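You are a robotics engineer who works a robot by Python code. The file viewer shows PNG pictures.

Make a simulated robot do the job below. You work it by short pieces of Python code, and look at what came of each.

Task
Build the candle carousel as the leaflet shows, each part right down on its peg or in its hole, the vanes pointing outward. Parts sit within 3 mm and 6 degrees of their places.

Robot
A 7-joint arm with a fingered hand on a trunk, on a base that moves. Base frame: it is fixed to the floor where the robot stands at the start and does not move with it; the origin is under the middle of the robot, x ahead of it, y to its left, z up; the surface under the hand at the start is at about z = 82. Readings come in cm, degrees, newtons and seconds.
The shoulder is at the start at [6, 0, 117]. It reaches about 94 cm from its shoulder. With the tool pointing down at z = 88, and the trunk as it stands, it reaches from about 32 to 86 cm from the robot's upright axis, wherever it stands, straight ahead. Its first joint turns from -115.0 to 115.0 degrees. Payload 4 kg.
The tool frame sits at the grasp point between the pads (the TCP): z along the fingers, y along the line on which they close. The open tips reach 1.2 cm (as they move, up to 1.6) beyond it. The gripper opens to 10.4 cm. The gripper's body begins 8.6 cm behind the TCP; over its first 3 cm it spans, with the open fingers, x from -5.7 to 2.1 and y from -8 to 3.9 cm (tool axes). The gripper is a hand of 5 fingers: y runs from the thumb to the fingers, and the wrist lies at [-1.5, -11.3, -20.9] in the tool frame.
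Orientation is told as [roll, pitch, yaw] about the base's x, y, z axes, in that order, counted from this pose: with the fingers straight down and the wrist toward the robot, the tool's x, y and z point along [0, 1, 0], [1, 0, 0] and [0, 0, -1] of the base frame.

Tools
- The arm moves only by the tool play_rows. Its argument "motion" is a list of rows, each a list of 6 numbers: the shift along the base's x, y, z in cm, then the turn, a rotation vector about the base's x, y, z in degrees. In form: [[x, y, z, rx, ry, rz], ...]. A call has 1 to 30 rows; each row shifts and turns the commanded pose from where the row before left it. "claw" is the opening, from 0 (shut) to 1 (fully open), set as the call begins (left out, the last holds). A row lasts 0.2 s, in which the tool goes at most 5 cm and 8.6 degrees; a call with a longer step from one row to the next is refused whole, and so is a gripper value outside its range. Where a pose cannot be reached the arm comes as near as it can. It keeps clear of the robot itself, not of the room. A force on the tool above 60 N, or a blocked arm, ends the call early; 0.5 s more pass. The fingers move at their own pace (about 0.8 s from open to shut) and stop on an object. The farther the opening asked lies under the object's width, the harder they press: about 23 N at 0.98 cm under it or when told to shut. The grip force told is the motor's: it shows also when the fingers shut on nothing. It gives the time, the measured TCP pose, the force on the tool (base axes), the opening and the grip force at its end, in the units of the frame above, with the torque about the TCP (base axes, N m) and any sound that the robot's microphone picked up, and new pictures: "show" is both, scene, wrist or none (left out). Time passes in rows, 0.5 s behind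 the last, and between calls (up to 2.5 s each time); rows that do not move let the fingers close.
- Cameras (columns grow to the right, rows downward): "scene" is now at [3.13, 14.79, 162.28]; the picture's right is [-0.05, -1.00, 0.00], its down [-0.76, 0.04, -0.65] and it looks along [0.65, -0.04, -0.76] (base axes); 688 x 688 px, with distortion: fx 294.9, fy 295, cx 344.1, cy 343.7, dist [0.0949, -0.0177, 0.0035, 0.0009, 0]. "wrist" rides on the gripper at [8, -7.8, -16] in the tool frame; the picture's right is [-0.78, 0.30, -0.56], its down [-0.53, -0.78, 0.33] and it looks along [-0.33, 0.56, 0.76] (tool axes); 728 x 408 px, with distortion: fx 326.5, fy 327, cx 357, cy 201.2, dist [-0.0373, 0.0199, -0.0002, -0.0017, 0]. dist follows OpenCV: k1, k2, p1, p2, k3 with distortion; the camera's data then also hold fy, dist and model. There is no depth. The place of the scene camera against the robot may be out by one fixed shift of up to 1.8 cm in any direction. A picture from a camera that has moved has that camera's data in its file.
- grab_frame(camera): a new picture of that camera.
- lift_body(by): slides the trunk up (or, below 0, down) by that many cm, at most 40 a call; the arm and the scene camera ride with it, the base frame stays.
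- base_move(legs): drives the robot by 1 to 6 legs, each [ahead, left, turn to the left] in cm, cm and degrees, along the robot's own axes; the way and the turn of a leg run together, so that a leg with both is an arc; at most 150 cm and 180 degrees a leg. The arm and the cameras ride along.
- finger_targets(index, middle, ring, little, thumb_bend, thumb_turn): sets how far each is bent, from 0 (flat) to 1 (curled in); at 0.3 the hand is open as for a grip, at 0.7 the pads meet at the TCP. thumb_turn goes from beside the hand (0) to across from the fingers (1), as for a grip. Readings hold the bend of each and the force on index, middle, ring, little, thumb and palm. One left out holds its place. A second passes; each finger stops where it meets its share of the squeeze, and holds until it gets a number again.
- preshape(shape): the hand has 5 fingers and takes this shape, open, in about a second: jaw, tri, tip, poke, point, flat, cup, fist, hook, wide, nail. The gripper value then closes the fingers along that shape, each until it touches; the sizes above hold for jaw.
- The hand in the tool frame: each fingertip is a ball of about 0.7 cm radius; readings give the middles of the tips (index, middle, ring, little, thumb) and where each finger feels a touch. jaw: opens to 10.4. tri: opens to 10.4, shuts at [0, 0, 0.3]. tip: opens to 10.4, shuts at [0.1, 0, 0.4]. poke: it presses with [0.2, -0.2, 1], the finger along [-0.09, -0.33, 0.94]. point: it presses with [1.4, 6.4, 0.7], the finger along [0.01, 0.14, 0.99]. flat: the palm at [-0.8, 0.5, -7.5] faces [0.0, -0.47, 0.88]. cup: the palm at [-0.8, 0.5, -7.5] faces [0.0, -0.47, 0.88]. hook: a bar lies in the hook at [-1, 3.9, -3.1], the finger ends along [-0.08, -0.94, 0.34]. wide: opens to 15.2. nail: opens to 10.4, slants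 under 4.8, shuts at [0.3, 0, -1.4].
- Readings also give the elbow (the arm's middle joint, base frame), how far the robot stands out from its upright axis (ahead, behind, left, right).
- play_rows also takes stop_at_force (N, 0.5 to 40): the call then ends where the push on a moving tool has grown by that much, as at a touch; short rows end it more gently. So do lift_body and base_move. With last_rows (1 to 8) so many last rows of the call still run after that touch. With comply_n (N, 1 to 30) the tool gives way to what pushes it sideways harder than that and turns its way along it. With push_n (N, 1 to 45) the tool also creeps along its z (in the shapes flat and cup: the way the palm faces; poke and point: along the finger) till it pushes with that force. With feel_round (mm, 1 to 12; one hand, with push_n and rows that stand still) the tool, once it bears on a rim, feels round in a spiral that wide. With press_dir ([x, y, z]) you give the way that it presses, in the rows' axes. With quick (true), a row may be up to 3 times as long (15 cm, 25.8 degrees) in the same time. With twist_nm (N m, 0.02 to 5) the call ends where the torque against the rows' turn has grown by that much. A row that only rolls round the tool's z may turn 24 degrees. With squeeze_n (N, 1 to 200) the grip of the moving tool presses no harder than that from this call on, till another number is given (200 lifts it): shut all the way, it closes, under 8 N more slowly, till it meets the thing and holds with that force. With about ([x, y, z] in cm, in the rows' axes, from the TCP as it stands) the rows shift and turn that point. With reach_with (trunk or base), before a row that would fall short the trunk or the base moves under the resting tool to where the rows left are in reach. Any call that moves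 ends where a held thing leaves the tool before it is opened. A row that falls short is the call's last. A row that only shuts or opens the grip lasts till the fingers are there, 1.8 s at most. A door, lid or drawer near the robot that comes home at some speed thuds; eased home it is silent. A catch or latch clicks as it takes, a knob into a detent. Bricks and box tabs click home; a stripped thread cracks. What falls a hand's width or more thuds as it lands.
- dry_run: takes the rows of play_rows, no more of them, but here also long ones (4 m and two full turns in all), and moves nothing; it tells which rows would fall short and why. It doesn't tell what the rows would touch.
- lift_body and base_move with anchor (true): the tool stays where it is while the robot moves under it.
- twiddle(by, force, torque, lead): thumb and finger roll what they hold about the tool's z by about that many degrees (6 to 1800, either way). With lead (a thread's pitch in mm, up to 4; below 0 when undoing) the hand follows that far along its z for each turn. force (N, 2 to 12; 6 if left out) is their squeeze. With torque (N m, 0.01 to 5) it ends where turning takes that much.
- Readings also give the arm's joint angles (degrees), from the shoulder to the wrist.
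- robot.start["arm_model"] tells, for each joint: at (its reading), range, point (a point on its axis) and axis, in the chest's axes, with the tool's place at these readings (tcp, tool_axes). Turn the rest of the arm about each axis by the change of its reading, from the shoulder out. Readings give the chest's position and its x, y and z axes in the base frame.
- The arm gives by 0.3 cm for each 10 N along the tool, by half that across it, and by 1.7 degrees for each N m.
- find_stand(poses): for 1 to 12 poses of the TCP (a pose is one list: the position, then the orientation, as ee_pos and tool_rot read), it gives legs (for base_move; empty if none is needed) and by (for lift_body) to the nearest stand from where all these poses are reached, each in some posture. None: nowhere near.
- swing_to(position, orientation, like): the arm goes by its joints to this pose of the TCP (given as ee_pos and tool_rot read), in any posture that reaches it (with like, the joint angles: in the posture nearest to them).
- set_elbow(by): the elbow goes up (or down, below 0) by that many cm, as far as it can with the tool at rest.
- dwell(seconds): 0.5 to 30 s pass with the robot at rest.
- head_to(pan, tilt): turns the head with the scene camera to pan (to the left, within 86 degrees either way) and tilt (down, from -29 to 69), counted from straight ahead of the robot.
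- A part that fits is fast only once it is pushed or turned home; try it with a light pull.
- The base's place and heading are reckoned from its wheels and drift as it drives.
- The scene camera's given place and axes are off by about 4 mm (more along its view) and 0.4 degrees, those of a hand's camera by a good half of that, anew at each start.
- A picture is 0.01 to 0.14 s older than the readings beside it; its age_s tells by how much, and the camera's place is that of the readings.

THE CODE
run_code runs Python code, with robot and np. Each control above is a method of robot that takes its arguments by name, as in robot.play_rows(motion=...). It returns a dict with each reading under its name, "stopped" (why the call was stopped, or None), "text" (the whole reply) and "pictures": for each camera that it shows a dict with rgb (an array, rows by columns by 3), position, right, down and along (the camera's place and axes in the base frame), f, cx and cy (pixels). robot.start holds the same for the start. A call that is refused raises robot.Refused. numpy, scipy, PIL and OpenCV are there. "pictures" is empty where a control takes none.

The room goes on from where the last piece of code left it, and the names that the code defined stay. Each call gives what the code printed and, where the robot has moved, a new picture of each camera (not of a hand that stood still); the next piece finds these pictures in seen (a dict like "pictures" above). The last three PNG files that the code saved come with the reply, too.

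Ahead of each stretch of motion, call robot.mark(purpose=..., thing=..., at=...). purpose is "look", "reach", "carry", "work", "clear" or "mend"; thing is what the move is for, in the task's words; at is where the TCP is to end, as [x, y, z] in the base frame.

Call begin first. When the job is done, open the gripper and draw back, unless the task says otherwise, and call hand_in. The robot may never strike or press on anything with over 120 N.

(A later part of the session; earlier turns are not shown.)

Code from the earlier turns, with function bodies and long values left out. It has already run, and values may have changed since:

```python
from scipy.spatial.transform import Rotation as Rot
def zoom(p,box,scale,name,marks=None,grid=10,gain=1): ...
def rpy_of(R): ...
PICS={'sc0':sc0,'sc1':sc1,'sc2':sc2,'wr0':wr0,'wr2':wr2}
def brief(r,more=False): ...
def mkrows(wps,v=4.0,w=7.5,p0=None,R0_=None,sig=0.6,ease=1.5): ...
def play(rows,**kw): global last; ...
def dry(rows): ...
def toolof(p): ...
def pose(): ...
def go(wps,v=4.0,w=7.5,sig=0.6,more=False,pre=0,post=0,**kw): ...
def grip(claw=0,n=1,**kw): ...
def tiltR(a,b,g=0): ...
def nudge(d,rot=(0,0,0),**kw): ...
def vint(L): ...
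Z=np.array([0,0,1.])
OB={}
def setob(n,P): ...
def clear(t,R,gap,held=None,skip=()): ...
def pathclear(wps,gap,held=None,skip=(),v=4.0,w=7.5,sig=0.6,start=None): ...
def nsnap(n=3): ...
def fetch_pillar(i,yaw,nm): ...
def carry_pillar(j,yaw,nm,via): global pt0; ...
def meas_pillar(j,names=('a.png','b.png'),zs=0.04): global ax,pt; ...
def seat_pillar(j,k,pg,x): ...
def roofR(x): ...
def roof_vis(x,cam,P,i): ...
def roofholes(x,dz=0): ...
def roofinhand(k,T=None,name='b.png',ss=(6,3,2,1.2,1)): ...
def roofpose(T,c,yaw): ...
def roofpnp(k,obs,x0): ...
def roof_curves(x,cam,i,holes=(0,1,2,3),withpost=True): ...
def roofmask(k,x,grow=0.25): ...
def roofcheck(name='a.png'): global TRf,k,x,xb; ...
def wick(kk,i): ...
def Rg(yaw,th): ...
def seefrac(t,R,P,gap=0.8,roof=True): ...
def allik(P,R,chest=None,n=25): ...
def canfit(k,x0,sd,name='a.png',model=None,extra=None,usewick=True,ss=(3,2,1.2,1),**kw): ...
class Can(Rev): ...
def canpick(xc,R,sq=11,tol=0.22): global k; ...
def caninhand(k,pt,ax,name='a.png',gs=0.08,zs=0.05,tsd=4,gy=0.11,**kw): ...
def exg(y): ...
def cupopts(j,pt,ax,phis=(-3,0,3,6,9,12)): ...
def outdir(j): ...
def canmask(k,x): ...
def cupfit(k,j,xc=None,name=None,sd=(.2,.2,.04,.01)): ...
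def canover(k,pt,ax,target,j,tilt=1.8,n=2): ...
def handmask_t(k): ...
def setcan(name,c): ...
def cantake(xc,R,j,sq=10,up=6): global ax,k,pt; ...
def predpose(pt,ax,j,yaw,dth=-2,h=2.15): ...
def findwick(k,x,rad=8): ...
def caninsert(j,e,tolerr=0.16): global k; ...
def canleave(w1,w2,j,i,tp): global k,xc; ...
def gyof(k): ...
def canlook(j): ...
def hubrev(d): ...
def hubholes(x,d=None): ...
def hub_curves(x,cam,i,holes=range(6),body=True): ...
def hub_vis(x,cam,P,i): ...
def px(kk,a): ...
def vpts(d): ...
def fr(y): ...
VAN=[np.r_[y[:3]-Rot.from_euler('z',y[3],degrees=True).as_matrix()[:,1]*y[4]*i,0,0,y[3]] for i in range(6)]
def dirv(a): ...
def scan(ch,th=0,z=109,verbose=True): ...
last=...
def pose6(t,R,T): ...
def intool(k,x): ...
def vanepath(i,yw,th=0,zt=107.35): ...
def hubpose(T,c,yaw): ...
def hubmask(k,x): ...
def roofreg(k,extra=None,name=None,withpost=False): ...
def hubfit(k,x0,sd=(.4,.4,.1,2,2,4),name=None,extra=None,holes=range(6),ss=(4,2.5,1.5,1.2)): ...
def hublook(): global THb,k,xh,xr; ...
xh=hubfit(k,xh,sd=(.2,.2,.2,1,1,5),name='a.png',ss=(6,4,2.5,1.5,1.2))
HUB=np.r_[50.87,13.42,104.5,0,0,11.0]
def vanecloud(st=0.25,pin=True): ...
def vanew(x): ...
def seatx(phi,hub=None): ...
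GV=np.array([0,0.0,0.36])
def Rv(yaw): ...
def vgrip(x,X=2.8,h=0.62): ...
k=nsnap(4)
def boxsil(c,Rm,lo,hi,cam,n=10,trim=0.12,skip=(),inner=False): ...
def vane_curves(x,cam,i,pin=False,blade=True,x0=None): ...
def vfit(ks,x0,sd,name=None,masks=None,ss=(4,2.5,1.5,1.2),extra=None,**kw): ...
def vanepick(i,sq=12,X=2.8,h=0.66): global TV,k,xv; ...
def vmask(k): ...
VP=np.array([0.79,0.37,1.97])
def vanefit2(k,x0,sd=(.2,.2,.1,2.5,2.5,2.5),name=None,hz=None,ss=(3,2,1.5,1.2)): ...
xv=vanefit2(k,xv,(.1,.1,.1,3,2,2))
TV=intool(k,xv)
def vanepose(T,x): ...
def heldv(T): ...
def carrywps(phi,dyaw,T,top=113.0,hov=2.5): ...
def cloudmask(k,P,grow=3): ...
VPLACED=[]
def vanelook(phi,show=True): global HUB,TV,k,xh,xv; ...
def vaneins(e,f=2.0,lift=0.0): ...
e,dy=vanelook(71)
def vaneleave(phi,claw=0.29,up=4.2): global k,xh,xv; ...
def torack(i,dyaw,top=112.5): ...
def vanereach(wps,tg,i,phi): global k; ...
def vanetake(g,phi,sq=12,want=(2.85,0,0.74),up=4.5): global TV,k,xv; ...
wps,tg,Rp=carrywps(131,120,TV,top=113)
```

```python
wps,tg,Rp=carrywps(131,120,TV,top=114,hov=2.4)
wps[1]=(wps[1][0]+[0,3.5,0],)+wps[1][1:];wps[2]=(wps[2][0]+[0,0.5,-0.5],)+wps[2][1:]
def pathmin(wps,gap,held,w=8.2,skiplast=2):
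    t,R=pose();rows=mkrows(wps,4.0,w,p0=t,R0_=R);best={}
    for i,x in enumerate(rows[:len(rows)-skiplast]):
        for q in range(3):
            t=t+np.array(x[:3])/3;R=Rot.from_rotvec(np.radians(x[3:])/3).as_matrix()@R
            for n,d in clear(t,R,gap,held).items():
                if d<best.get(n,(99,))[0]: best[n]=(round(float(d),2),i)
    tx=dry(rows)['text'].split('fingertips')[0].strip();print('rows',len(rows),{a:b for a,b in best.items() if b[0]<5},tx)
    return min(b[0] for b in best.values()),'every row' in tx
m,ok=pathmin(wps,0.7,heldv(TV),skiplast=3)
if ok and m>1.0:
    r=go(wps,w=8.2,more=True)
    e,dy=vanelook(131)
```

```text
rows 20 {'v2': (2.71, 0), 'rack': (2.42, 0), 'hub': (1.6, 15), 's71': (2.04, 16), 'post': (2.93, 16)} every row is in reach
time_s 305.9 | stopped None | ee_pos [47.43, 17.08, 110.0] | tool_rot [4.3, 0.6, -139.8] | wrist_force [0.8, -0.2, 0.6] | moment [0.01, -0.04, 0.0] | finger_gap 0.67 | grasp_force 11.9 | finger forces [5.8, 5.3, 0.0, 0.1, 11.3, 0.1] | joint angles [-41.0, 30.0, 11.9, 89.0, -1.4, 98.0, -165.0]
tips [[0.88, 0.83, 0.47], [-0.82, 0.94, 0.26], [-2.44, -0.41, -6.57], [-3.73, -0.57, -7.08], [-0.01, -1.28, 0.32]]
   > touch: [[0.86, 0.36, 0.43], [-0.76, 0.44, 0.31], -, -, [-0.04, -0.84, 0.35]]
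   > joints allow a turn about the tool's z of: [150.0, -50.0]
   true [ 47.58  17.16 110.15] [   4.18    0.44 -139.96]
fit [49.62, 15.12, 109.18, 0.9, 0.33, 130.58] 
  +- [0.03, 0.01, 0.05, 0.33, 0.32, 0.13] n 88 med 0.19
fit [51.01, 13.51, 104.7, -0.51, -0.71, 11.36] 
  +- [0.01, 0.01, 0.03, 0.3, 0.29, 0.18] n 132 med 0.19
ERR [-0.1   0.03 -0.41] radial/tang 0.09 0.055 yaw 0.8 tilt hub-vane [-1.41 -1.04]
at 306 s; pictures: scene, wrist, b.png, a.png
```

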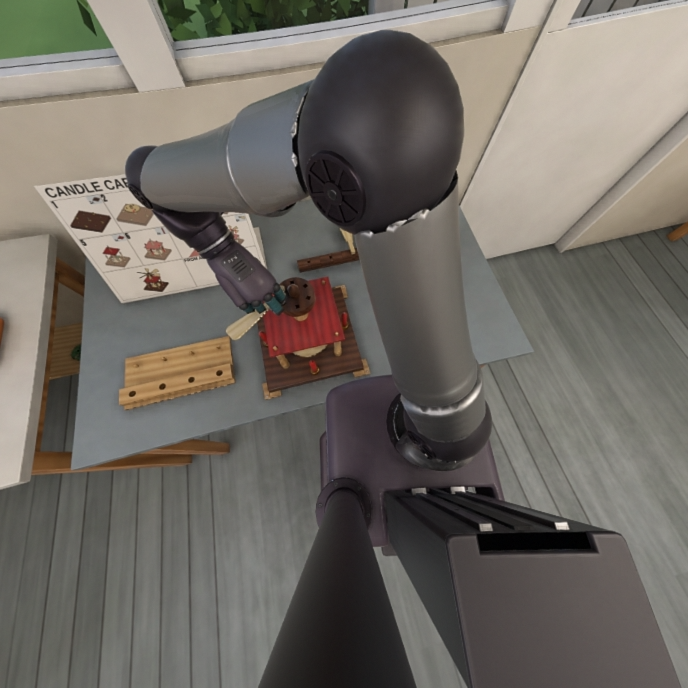

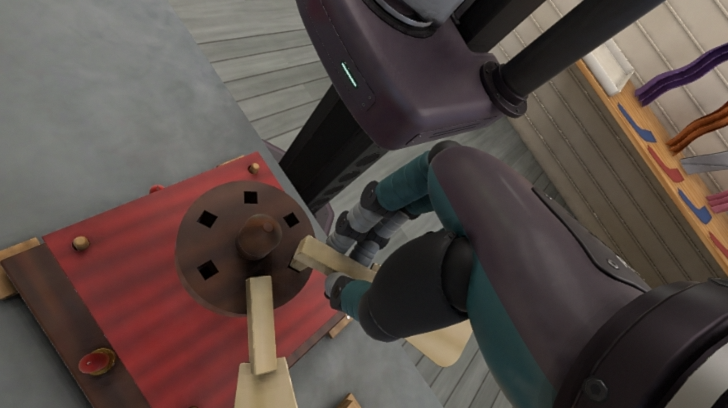

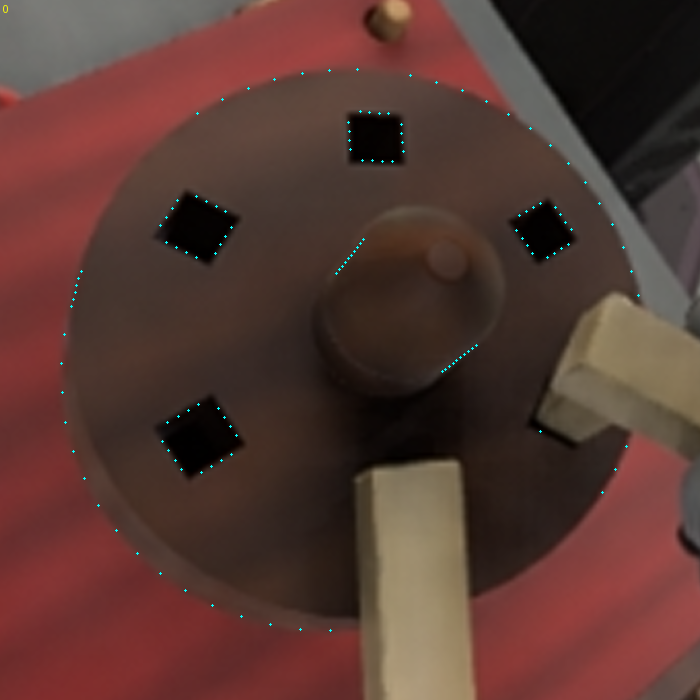

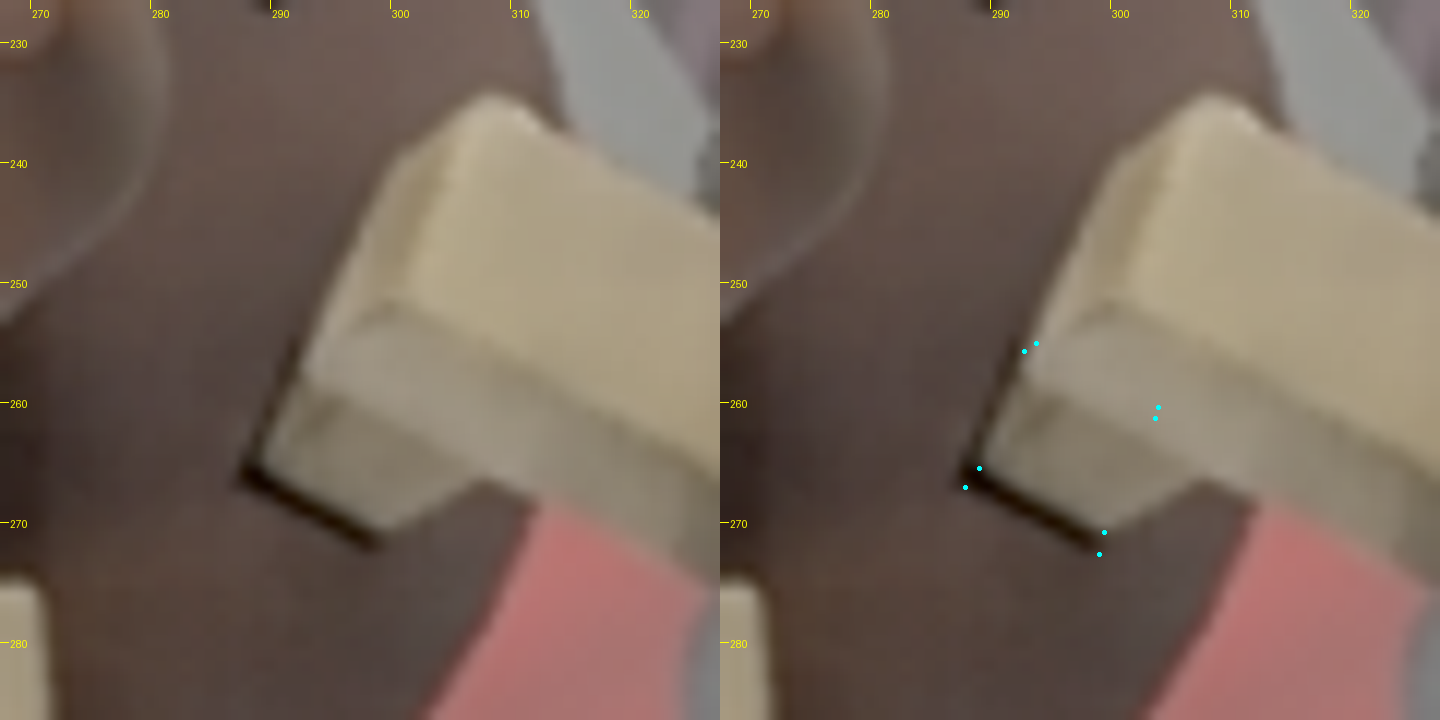

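```python
left=vaneins(e)
e,dy=vanelook(131)
```

```text
time_s 309.0 | stopped stopped in row 12: the force on the tool changed by as much as was asked; the commanded pose now lies on the row's line, as far along as the tool got | ee_pos [47.24, 17.1, 107.61] | tool_rot [4.3, 0.6, -139.8] | wrist_force [0.0, 0.0, 1.8] | moment [-0.01, -0.02, 0.01] | finger_gap 0.63 | grasp_force 11.8 | finger forces [6.7, 5.2, 0.0, 0.0, 11.2, 0.1] | joint angles [-41.0, 31.9, 12.3, 90.7, -1.8, 94.4, -164.5]
tips [[0.89, 0.75, 0.34], [-0.87, 0.86, 0.31], [-2.44, -0.41, -6.57], [-3.73, -0.57, -7.08], [0.09, -1.36, 0.33]]
   > touch: [[0.89, 0.39, 0.49], [-0.73, 0.25, 0.32], -, -, [0.06, -0.82, 0.26]]
   > joints allow a turn about the tool's z of: [150.0, -50.0]
   > stopped in row 12: the force on the tool changed by as much as was asked; the commanded pose now lies on the row's line, as far along as the tool got
moved [-0.28 -0.03 -2.57] left -0.19
fit [49.35, 15.09, 106.6, -0.8, 0.95, 130.37] 
  +- [0.03, 0.01, 0.05, 0.41, 0.43, 0.13] n 81 med 0.20
fit [51.01, 13.47, 104.62, -1.08, -1.98, 11.92] 
  +- [0.01, 0.01, 0.03, 0.29, 0.28, 0.17] n 130 med 0.25
ERR [0.12 0.07 2.04] radial/tang -0.025 -0.139 yaw 1.5 tilt hub-vane [-0.28 -2.93]
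at 309 s; pictures: scene, wrist, b.png, a.png
```

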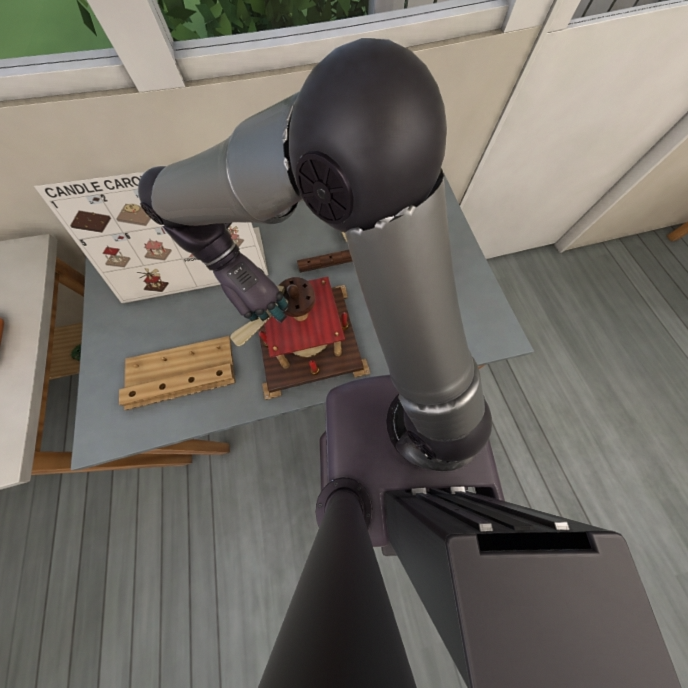

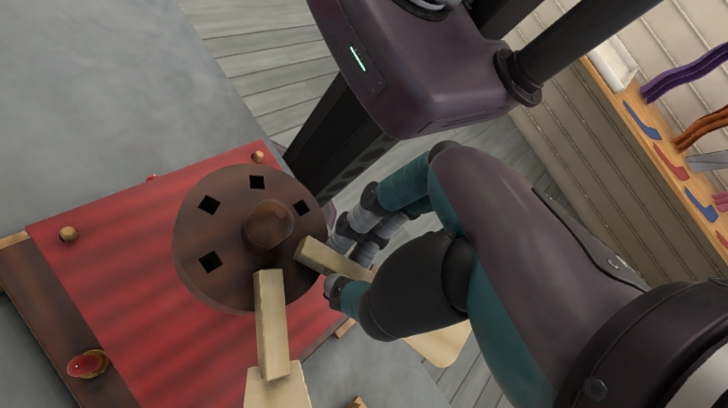

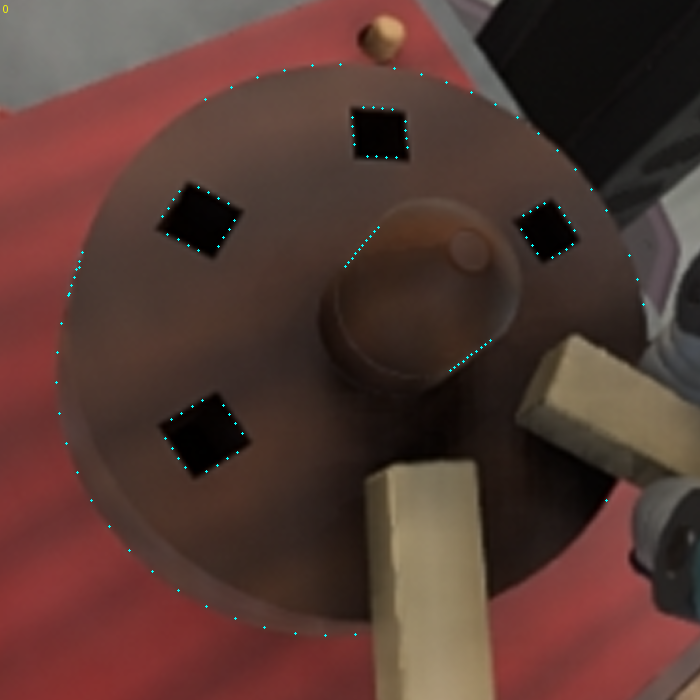

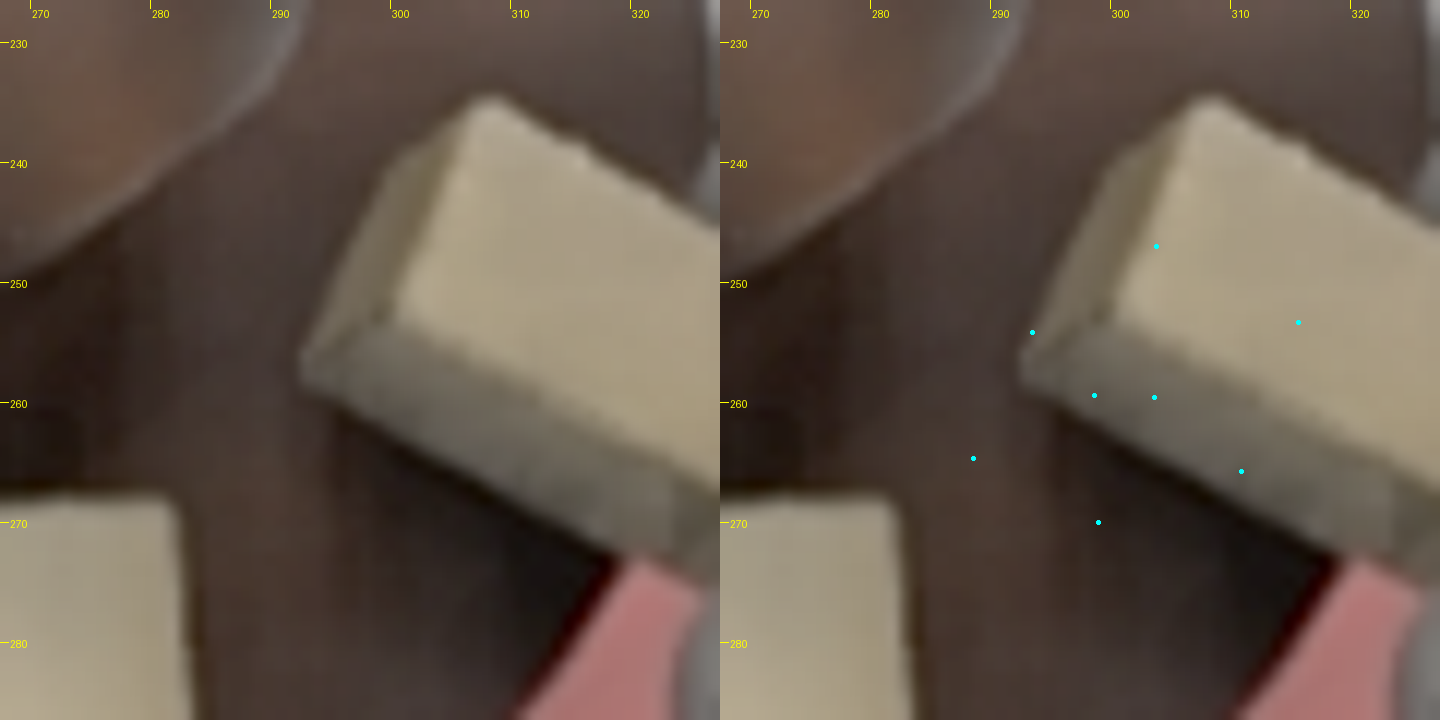

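```python
vaneleave(131,up=4.8)
wps,tg=torack(2,-120,top=113.5);wps[0]=(wps[0][0]+[0,3,0],)+wps[0][1:]
m,ok=pathmin(wps,3.0,None,skiplast=1)
```

```text
time_s 311.7 | stopped None | ee_pos [47.38, 17.07, 112.3] | tool_rot [4.3, 0.6, -139.8] | wrist_force [-0.8, -0.8, 0.8] | moment [0.01, -0.03, 0.0] | finger_gap 3.07 | grasp_force 0.0 | finger forces [0.0, 0.0, 0.1, 0.0, 0.1, 0.0] | joint angles [-40.2, 28.3, 13.2, 87.6, -1.3, 101.1, -164.5]
   > joints allow a turn about the tool's z of: [160.0, -40.0]
fit [50.99, 13.45, 104.65, -1.59, -1.29, 13.29] 
  +- [0.01, 0.01, 0.04, 0.33, 0.33, 0.2] n 129 med 0.22
fit [49.22, 15.35, 106.91, -1.4, 1.59, 131.83] 
  +- [0.07, 0.02, 0.21, 1.1, 0.77, 0.27] n 58 med 0.11
pin top - hole [-0.19  0.24  0.2 ] yaw off -1.4619575661507724
rows 20 {'post': (4.52, 3), 'hub': (1.84, 3), 's71': (3.66, 1), 's131': (3.53, 1), 'v2': (2.37, 18), 'v3': (4.05, 18), 'rack': (3.16, 18)} every row is in reach
at 312 s; pictures: scene, wrist, a.png, c.png
```

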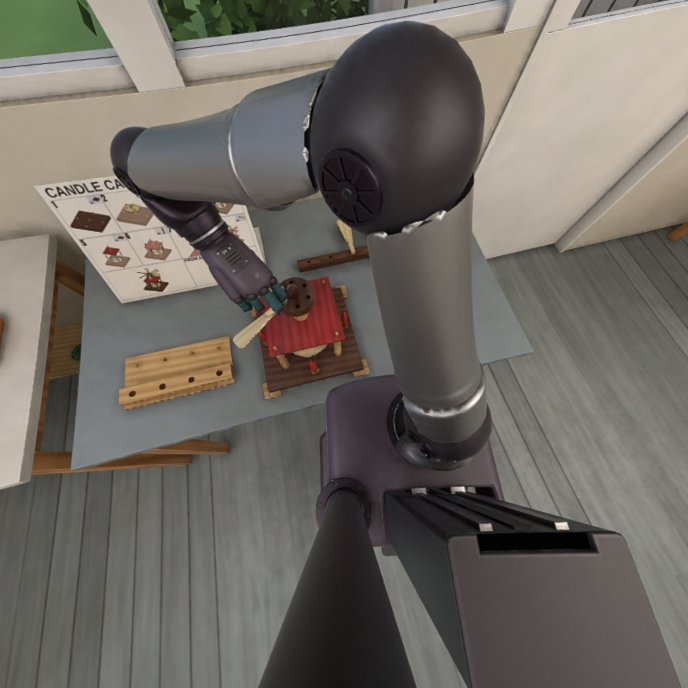

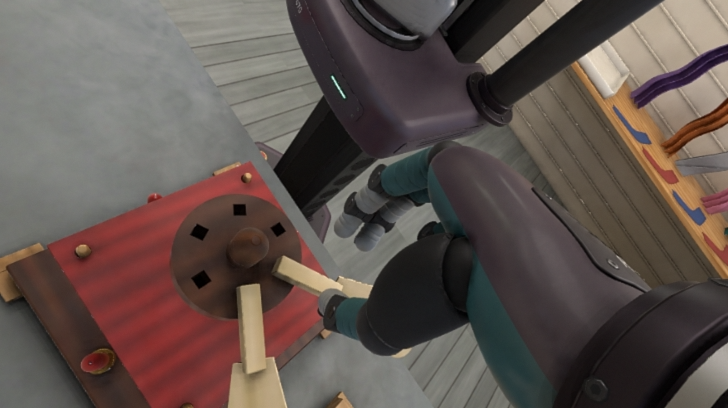

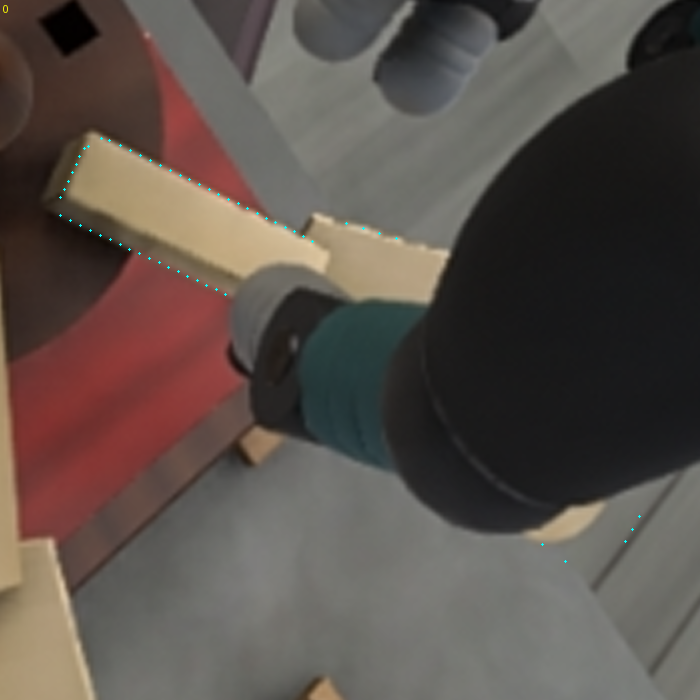

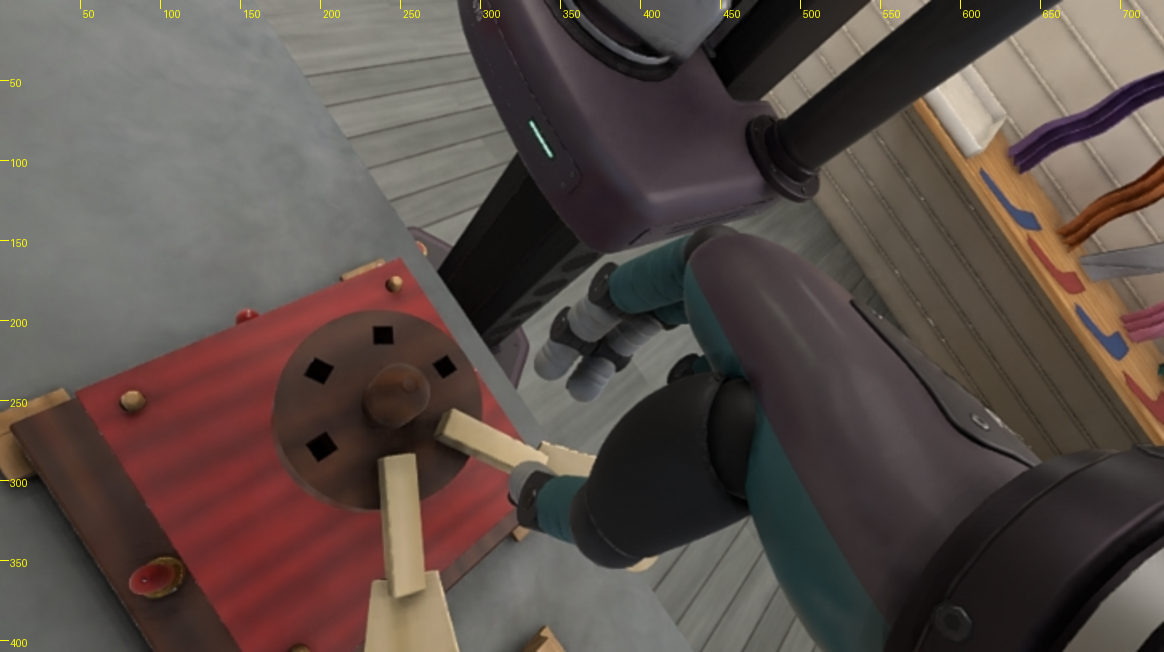

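```python
def vanereach(wps,tg,i,phi):
    global k
    robot.mark(purpose="reach",thing="vane",at=tg.round(1).tolist())
    r=go(wps,w=8.2)
    if r['stopped']: return
    k=nsnap(3);g=vanepick(i,X=2.87,h=0.7)
    vanetake(g,phi,want=(2.87,0,0.76))
vanereach(wps,tg,2,191)
OB.pop('v2',None)
def carrywps2(phi,dyaw,T,mids,hov=2.4,top=112.0):
    t,R=pose();tg,Rp=vanepose(T,seatx(phi+HUB[5]-11));tg=tg+Z*hov
    Rz=lambda a:Rot.from_euler('z',a,degrees=True).as_matrix()
    W=[(np.array(m,float),Rz(dyaw*f)@R if f<0.5 else Rz(-dyaw*(1-f))@Rp,4.6) for m,f in mids]
    return W+[(np.r_[tg[:2],top],Rp,3.2),(tg,Rp,1.2)],tg,Rp
wps,tg,Rp=carrywps2(191,-178,TV,[((72,0,105),0.25),((61,3,113),0.55),((50,7,114),0.85)]);print(tg,rpy_of(Rp))
m,ok=pathmin(wps,0.7,heldv(TV),skiplast=3)
```

```text
time_s 316.2 | stopped None | ee_pos [80.14, -0.77, 88.83] | tool_rot [5.4, -1.8, 100.7] | wrist_force [-0.2, 0.1, -0.2] | moment [-0.03, -0.04, -0.03] | finger_gap 3.07 | grasp_force 0.0 | finger forces [0.0, 0.1, 0.0, 0.0, 0.0, 0.0] | joint angles [-1.5, 71.9, -7.4, 51.3, 45.0, 77.5, -119.0]
   > joints allow a turn about the tool's z of: [230.0, -40.0]
   true [80.05 -0.68 88.69] [  5.31  -1.93 100.73]
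fit [77.24, -1.25, 84.74, 0.5, 1.75, 10.77] 
  +- [0.01, 0.03, 0.07, 0.6, 0.29, 0.17] n 66 med 0.11
time_s 318.2 | stopped None | ee_pos [80.12, -0.59, 86.07] | tool_rot [5.2, -2.3, 100.7] | wrist_force [0.4, -0.8, -0.5] | moment [0.01, -0.04, -0.03] | finger_gap 3.07 | grasp_force 0.0 | finger forces [0.0, 0.0, 0.0, 0.1, 0.0, 0.0] | joint angles [-1.0, 75.4, -6.4, 49.5, 45.1, 76.1, -120.0]
   > joints allow a turn about the tool's z of: [100.0, -40.0]
   true [80.19 -0.63 85.91] [  5.25  -2.3  100.67]
fit [77.4, -1.27, 84.72, 0.99, 1.43, 10.48] 
  +- [0.01, 0.04, 0.08, 0.58, 0.31, 0.17] n 73 med 0.10
grip point in vane [2.81 0.16 0.89] force [0.4, -0.8, -0.5] [0.0, 0.0, 0.0, 0.1, 0.0, 0.0]
time_s 320.0 | stopped None | ee_pos [80.1, -0.59, 86.06] | tool_rot [5.2, -2.3, 100.7] | wrist_force [-0.6, -0.1, -1.0] | moment [-0.02, 0.0, 0.02] | finger_gap 0.82 | grasp_force 11.6 | finger forces [4.9, 5.9, 0.0, 0.0, 11.1, 0.1] | joint angles [-1.0, 75.4, -6.4, 49.5, 45.1, 76.1, -120.0]
tips [[0.81, 0.88, 0.43], [-0.99, 0.89, 0.44], [-2.54, -0.67, -6.09], [-3.57, -0.74, -6.69], [-0.02, -1.3, 0.27]]
   > mean force: [-0.3, -0.02, 0.09]
   > touch: [[0.78, 0.37, 0.38], [-0.89, 0.43, 0.36], -, -, [-0.04, -0.82, 0.35]]
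   > joints allow a turn about the tool's z of: [100.0, -40.0]
   true [80.16 -0.64 85.9 ] [  5.27  -2.3  100.69]
time_s 321.5 | stopped None | ee_pos [79.91, -0.68, 90.32] | tool_rot [5.2, -2.3, 100.7] | wrist_force [0.6, 0.2, 0.5] | moment [0.0, -0.01, -0.02] | finger_gap 0.81 | grasp_force 12.1 | finger forces [5.3, 6.0, 0.1, 0.1, 11.2, 0.0] | joint angles [-0.9, 70.2, -6.2, 52.0, 44.0, 78.1, -118.3]
tips [[0.81, 0.88, 0.43], [-0.99, 0.89, 0.44], [-2.49, -0.46, -6.67], [-3.72, -0.41, -7.13], [-0.02, -1.3, 0.27]]
   > touch: [[0.79, 0.43, 0.45], [-0.87, 0.35, 0.4], -, -, [0.04, -0.73, 0.34]]
   > joints allow a turn about the tool's z of: [240.0, -40.0]
   true [80.1  -0.67 90.33] [  5.3   -2.25 100.75]
fit [77.3, -1.23, 89.16, 0.44, 1.26, 8.69] 
  +- [0.02, 0.05, 0.11, 1.28, 0.45, 0.21] n 47 med 0.10
fit [77.3, -1.24, 89.17, 1.01, 1.42, 8.74] 
  +- [0.01, 0.03, 0.07, 0.45, 0.28, 0.15] n 80 med 0.18
grip point in vane [2.8  0.17 0.86]
[ 46.    12.1  110.28] [  4.09  -0.98 -74.66]
rows 26 {'v3': (2.19, 0), 'rack': (2.41, 0), 'hub': (1.19, 22), 'post': (2.49, 22), 's71': (3.96, 22), 's131': (2.24, 22)} every row is in reach
at 322 s; pictures: scene, wrist, a.png
```

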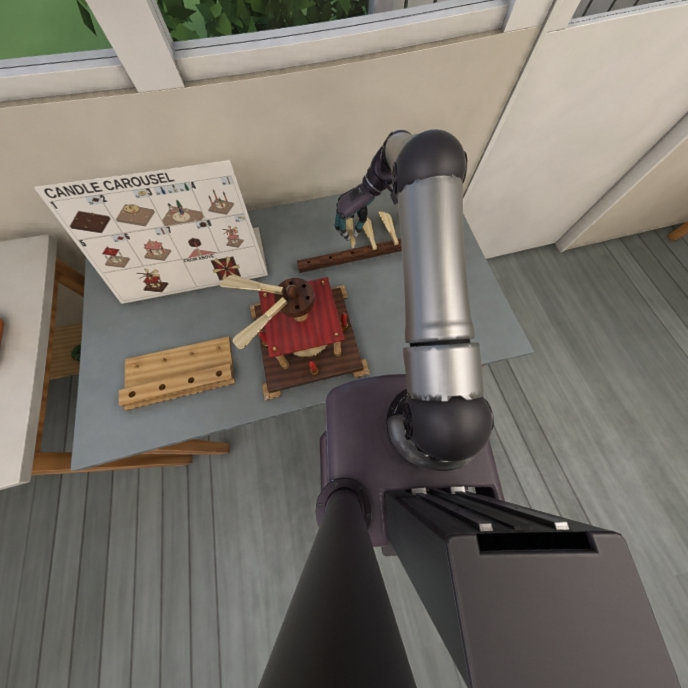

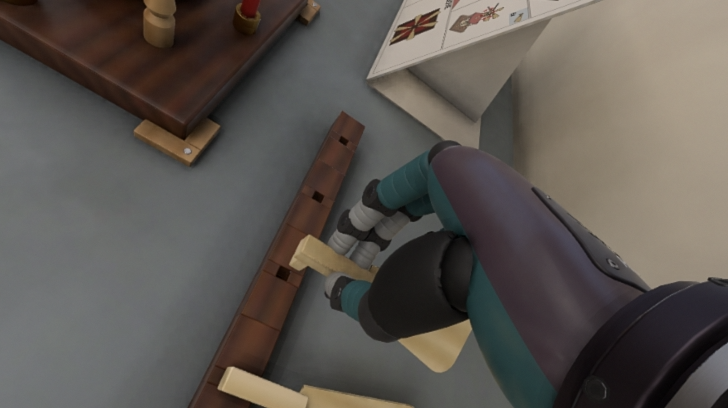

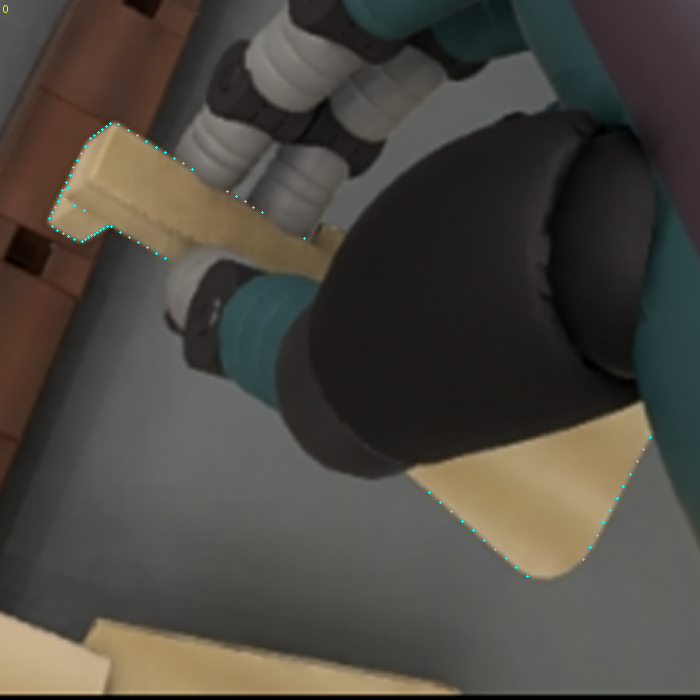

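```python
r=go(wps,w=8.2,more=True)
e,dy=vanelook(191)
```

```text
time_s 328.2 | stopped None | ee_pos [46.03, 12.16, 110.27] | tool_rot [3.9, -1.3, -74.6] | wrist_force [0.4, -0.1, 1.1] | moment [0.0, 0.03, 0.0] | finger_gap 0.76 | grasp_force 12.3 | finger forces [5.0, 6.1, 0.1, 0.0, 11.1, 0.1] | joint angles [-55.1, 14.2, 8.1, 111.6, -29.0, 83.9, 150.2]
tips [[0.87, 0.81, 0.33], [-0.76, 0.85, 0.43], [-2.52, -0.45, -6.52], [-3.72, -0.41, -7.13], [-0.02, -1.3, 0.27]]
   > touch: [[0.92, 0.4, 0.3], [-0.76, 0.39, 0.44], -, -, [-0.02, -0.77, 0.27]]
   > joints allow a turn about the tool's z of: [100.0, -110.0]
   true [ 46.15  12.04 110.25] [  3.7   -1.28 -74.55]
fit [48.91, 12.83, 109.01, -0.47, -1.69, -167.21] 
  +- [0.01, 0.03, 0.06, 0.47, 0.36, 0.18] n 71 med 0.20
fit [50.96, 13.41, 104.6, -1.27, 0.44, 12.6] 
  +- [0.01, 0.02, 0.03, 0.39, 0.3, 0.18] n 116 med 0.21
ERR [-0.15  0.16 -0.22] radial/tang 0.119 -0.189 yaw -0.2 tilt hub-vane [-0.8   2.13]
at 328 s; pictures: scene, wrist, b.png, a.png
```

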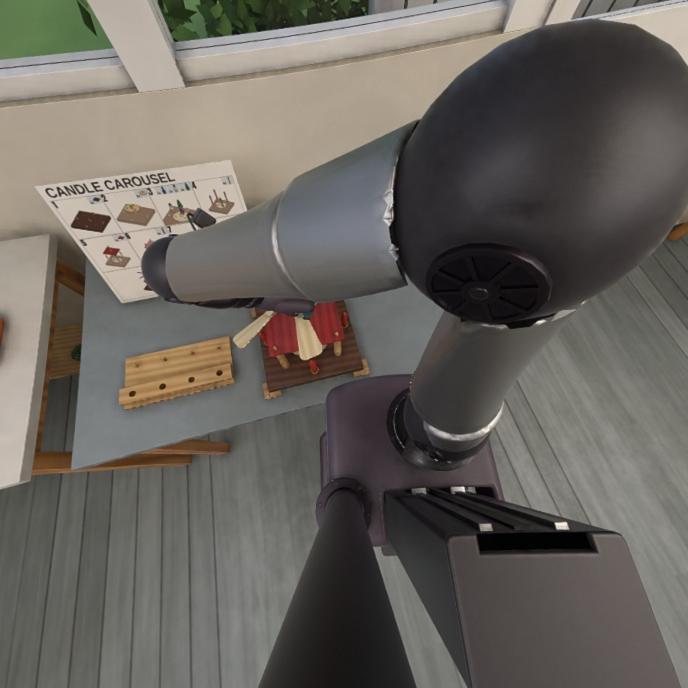

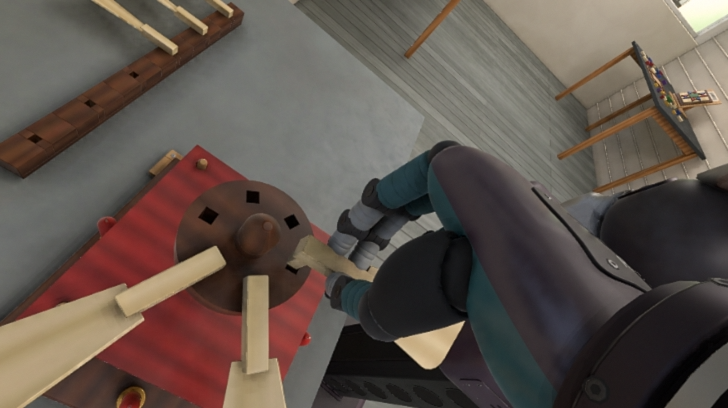

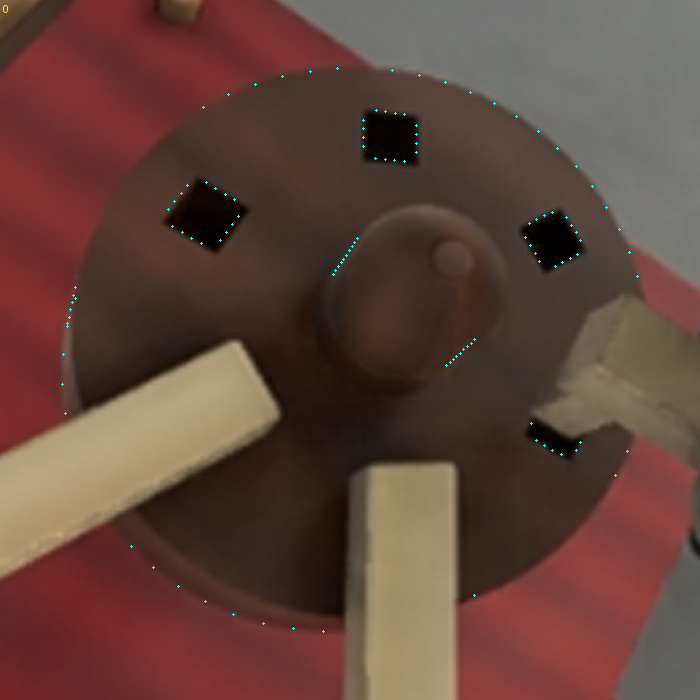

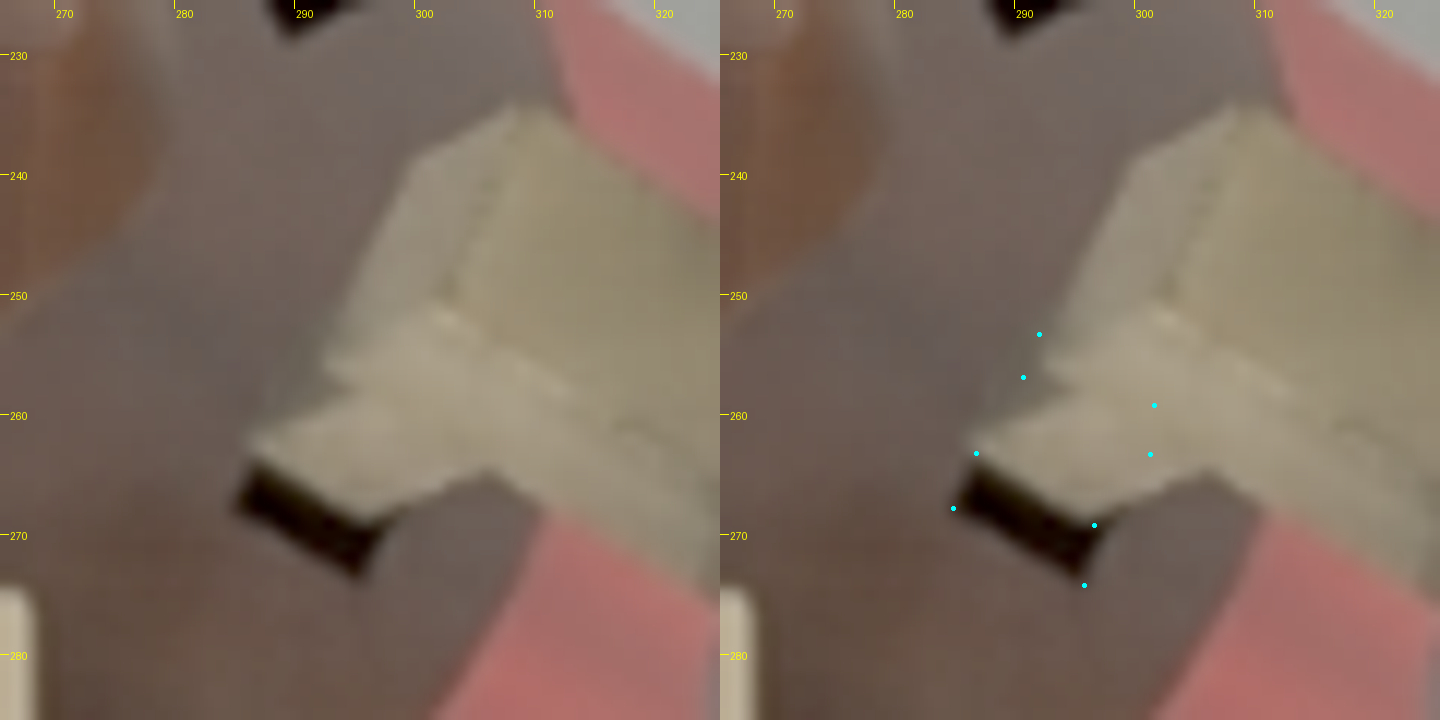

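```python
def vanefix(e,gapwant=0.3,tiltgain=1.0):
    t,R=toolof(PICS[k]);tip=xv[:3]+tiltR(xv[3],xv[4],xv[5])@[VP[0],0,-VP[2]]
    rv=np.r_[(xh[3:5]-xv[3:5])*tiltgain,0];dR=Rot.from_rotvec(np.radians(rv)).as_matrix()
    d=(tip+e+Z*gapwant)+dR@(t-tip)-t;nudge(d,rv)
vanefix(e,0.3,0.9)
e,dy=vanelook(191)
```

```text
nudge asked [-0.04  0.2   0.15] moved [-0.15  0.25  0.15] [  1.89  -1.2  -74.53] [0.8, 0.2, -1.1]
fit [48.71, 13.06, 109.07, -0.13, -1.43, -166.44] 
  +- [0.01, 0.03, 0.06, 0.42, 0.27, 0.15] n 72 med 0.12
fit [50.79, 13.45, 104.59, -1.17, 0.44, 12.57] 
  +- [0.01, 0.02, 0.03, 0.4, 0.29, 0.19] n 107 med 0.19
ERR [-0.12 -0.03 -0.3 ] radial/tang 0.121 0.008 yaw -1.0 tilt hub-vane [-1.04  1.88]
at 329 s; pictures: scene, wrist, b.png, a.png
```

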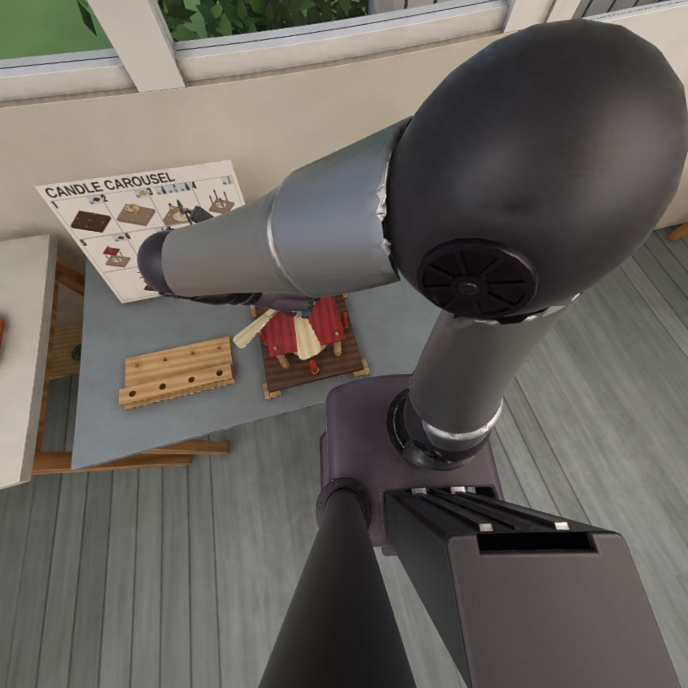

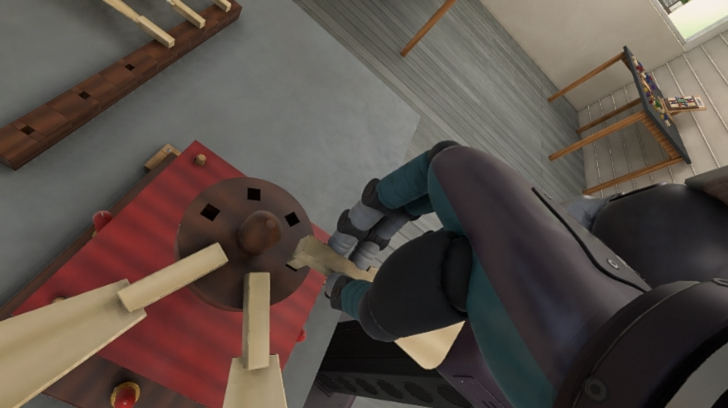

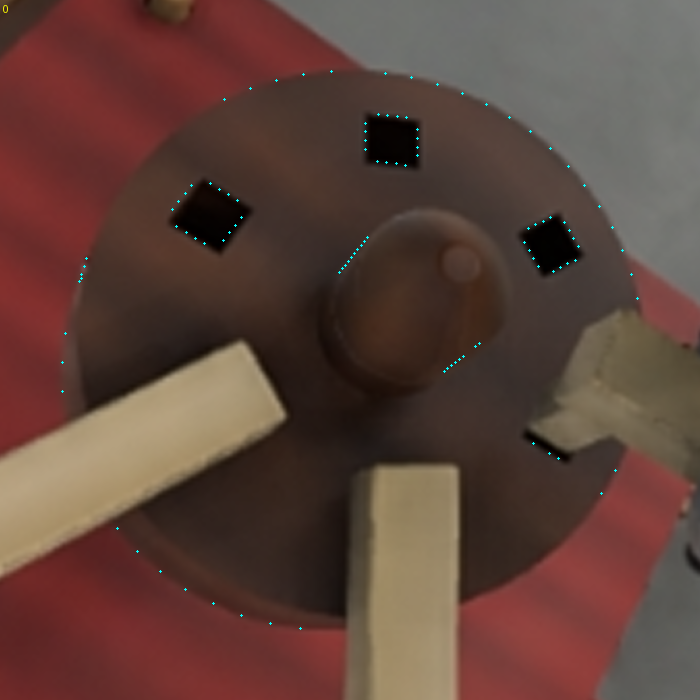

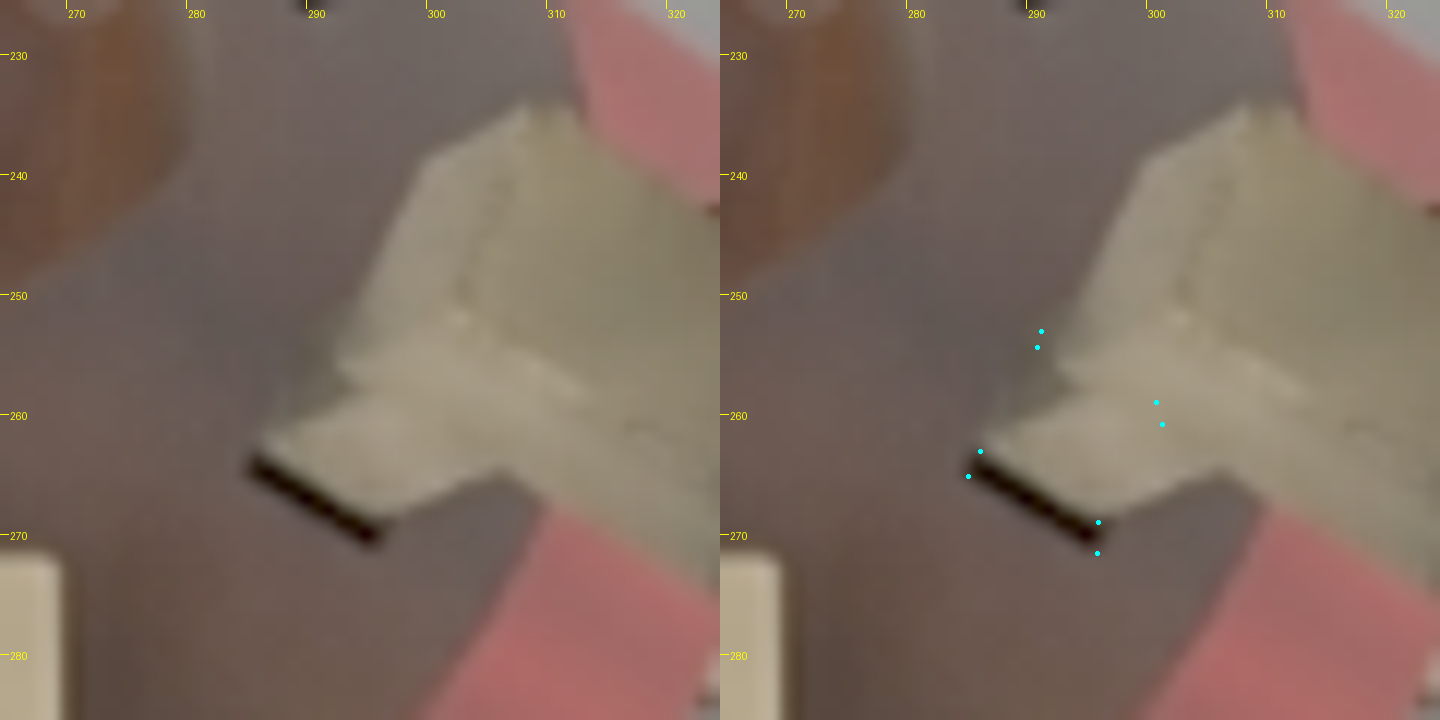

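```python
for it in range(3):
    xv=vanefit2(k,xv,sd=(.2,.2,.08,5,5,4),name='b.png',ss=(4,2.5,1.5,1.2))
TV=intool(k,xv);t,R=toolof(PICS[k]);print('grip point in vane',tiltR(xv[3],xv[4],xv[5]).T@(t+R@GV-xv[:3]))
hole=hubholes(xh)[3];tip=xv[:3]+tiltR(xv[3],xv[4],xv[5])@[VP[0],0,-VP[2]];e=hole-tip;print(e,xh[3:5]-xv[3:5])
```

```text
fit [48.71, 13.07, 109.08, 0.29, -2.16, -166.03] 
  +- [0.01, 0.04, 0.07, 0.41, 0.28, 0.15] n 84 med 0.12
fit [48.71, 13.07, 109.09, 0.31, -2.2, -166.02] 
  +- [0.01, 0.04, 0.07, 0.41, 0.28, 0.15] n 82 med 0.12
fit [48.71, 13.08, 109.1, 0.34, -2.22, -166.01] 
  +- [0.01, 0.04, 0.07, 0.41, 0.28, 0.15] n 82 med 0.12
grip point in vane [2.78 0.13 1.04]
[-0.15 -0.06 -0.31] [-1.51  2.67]
at 329 s; pictures: b.png
```

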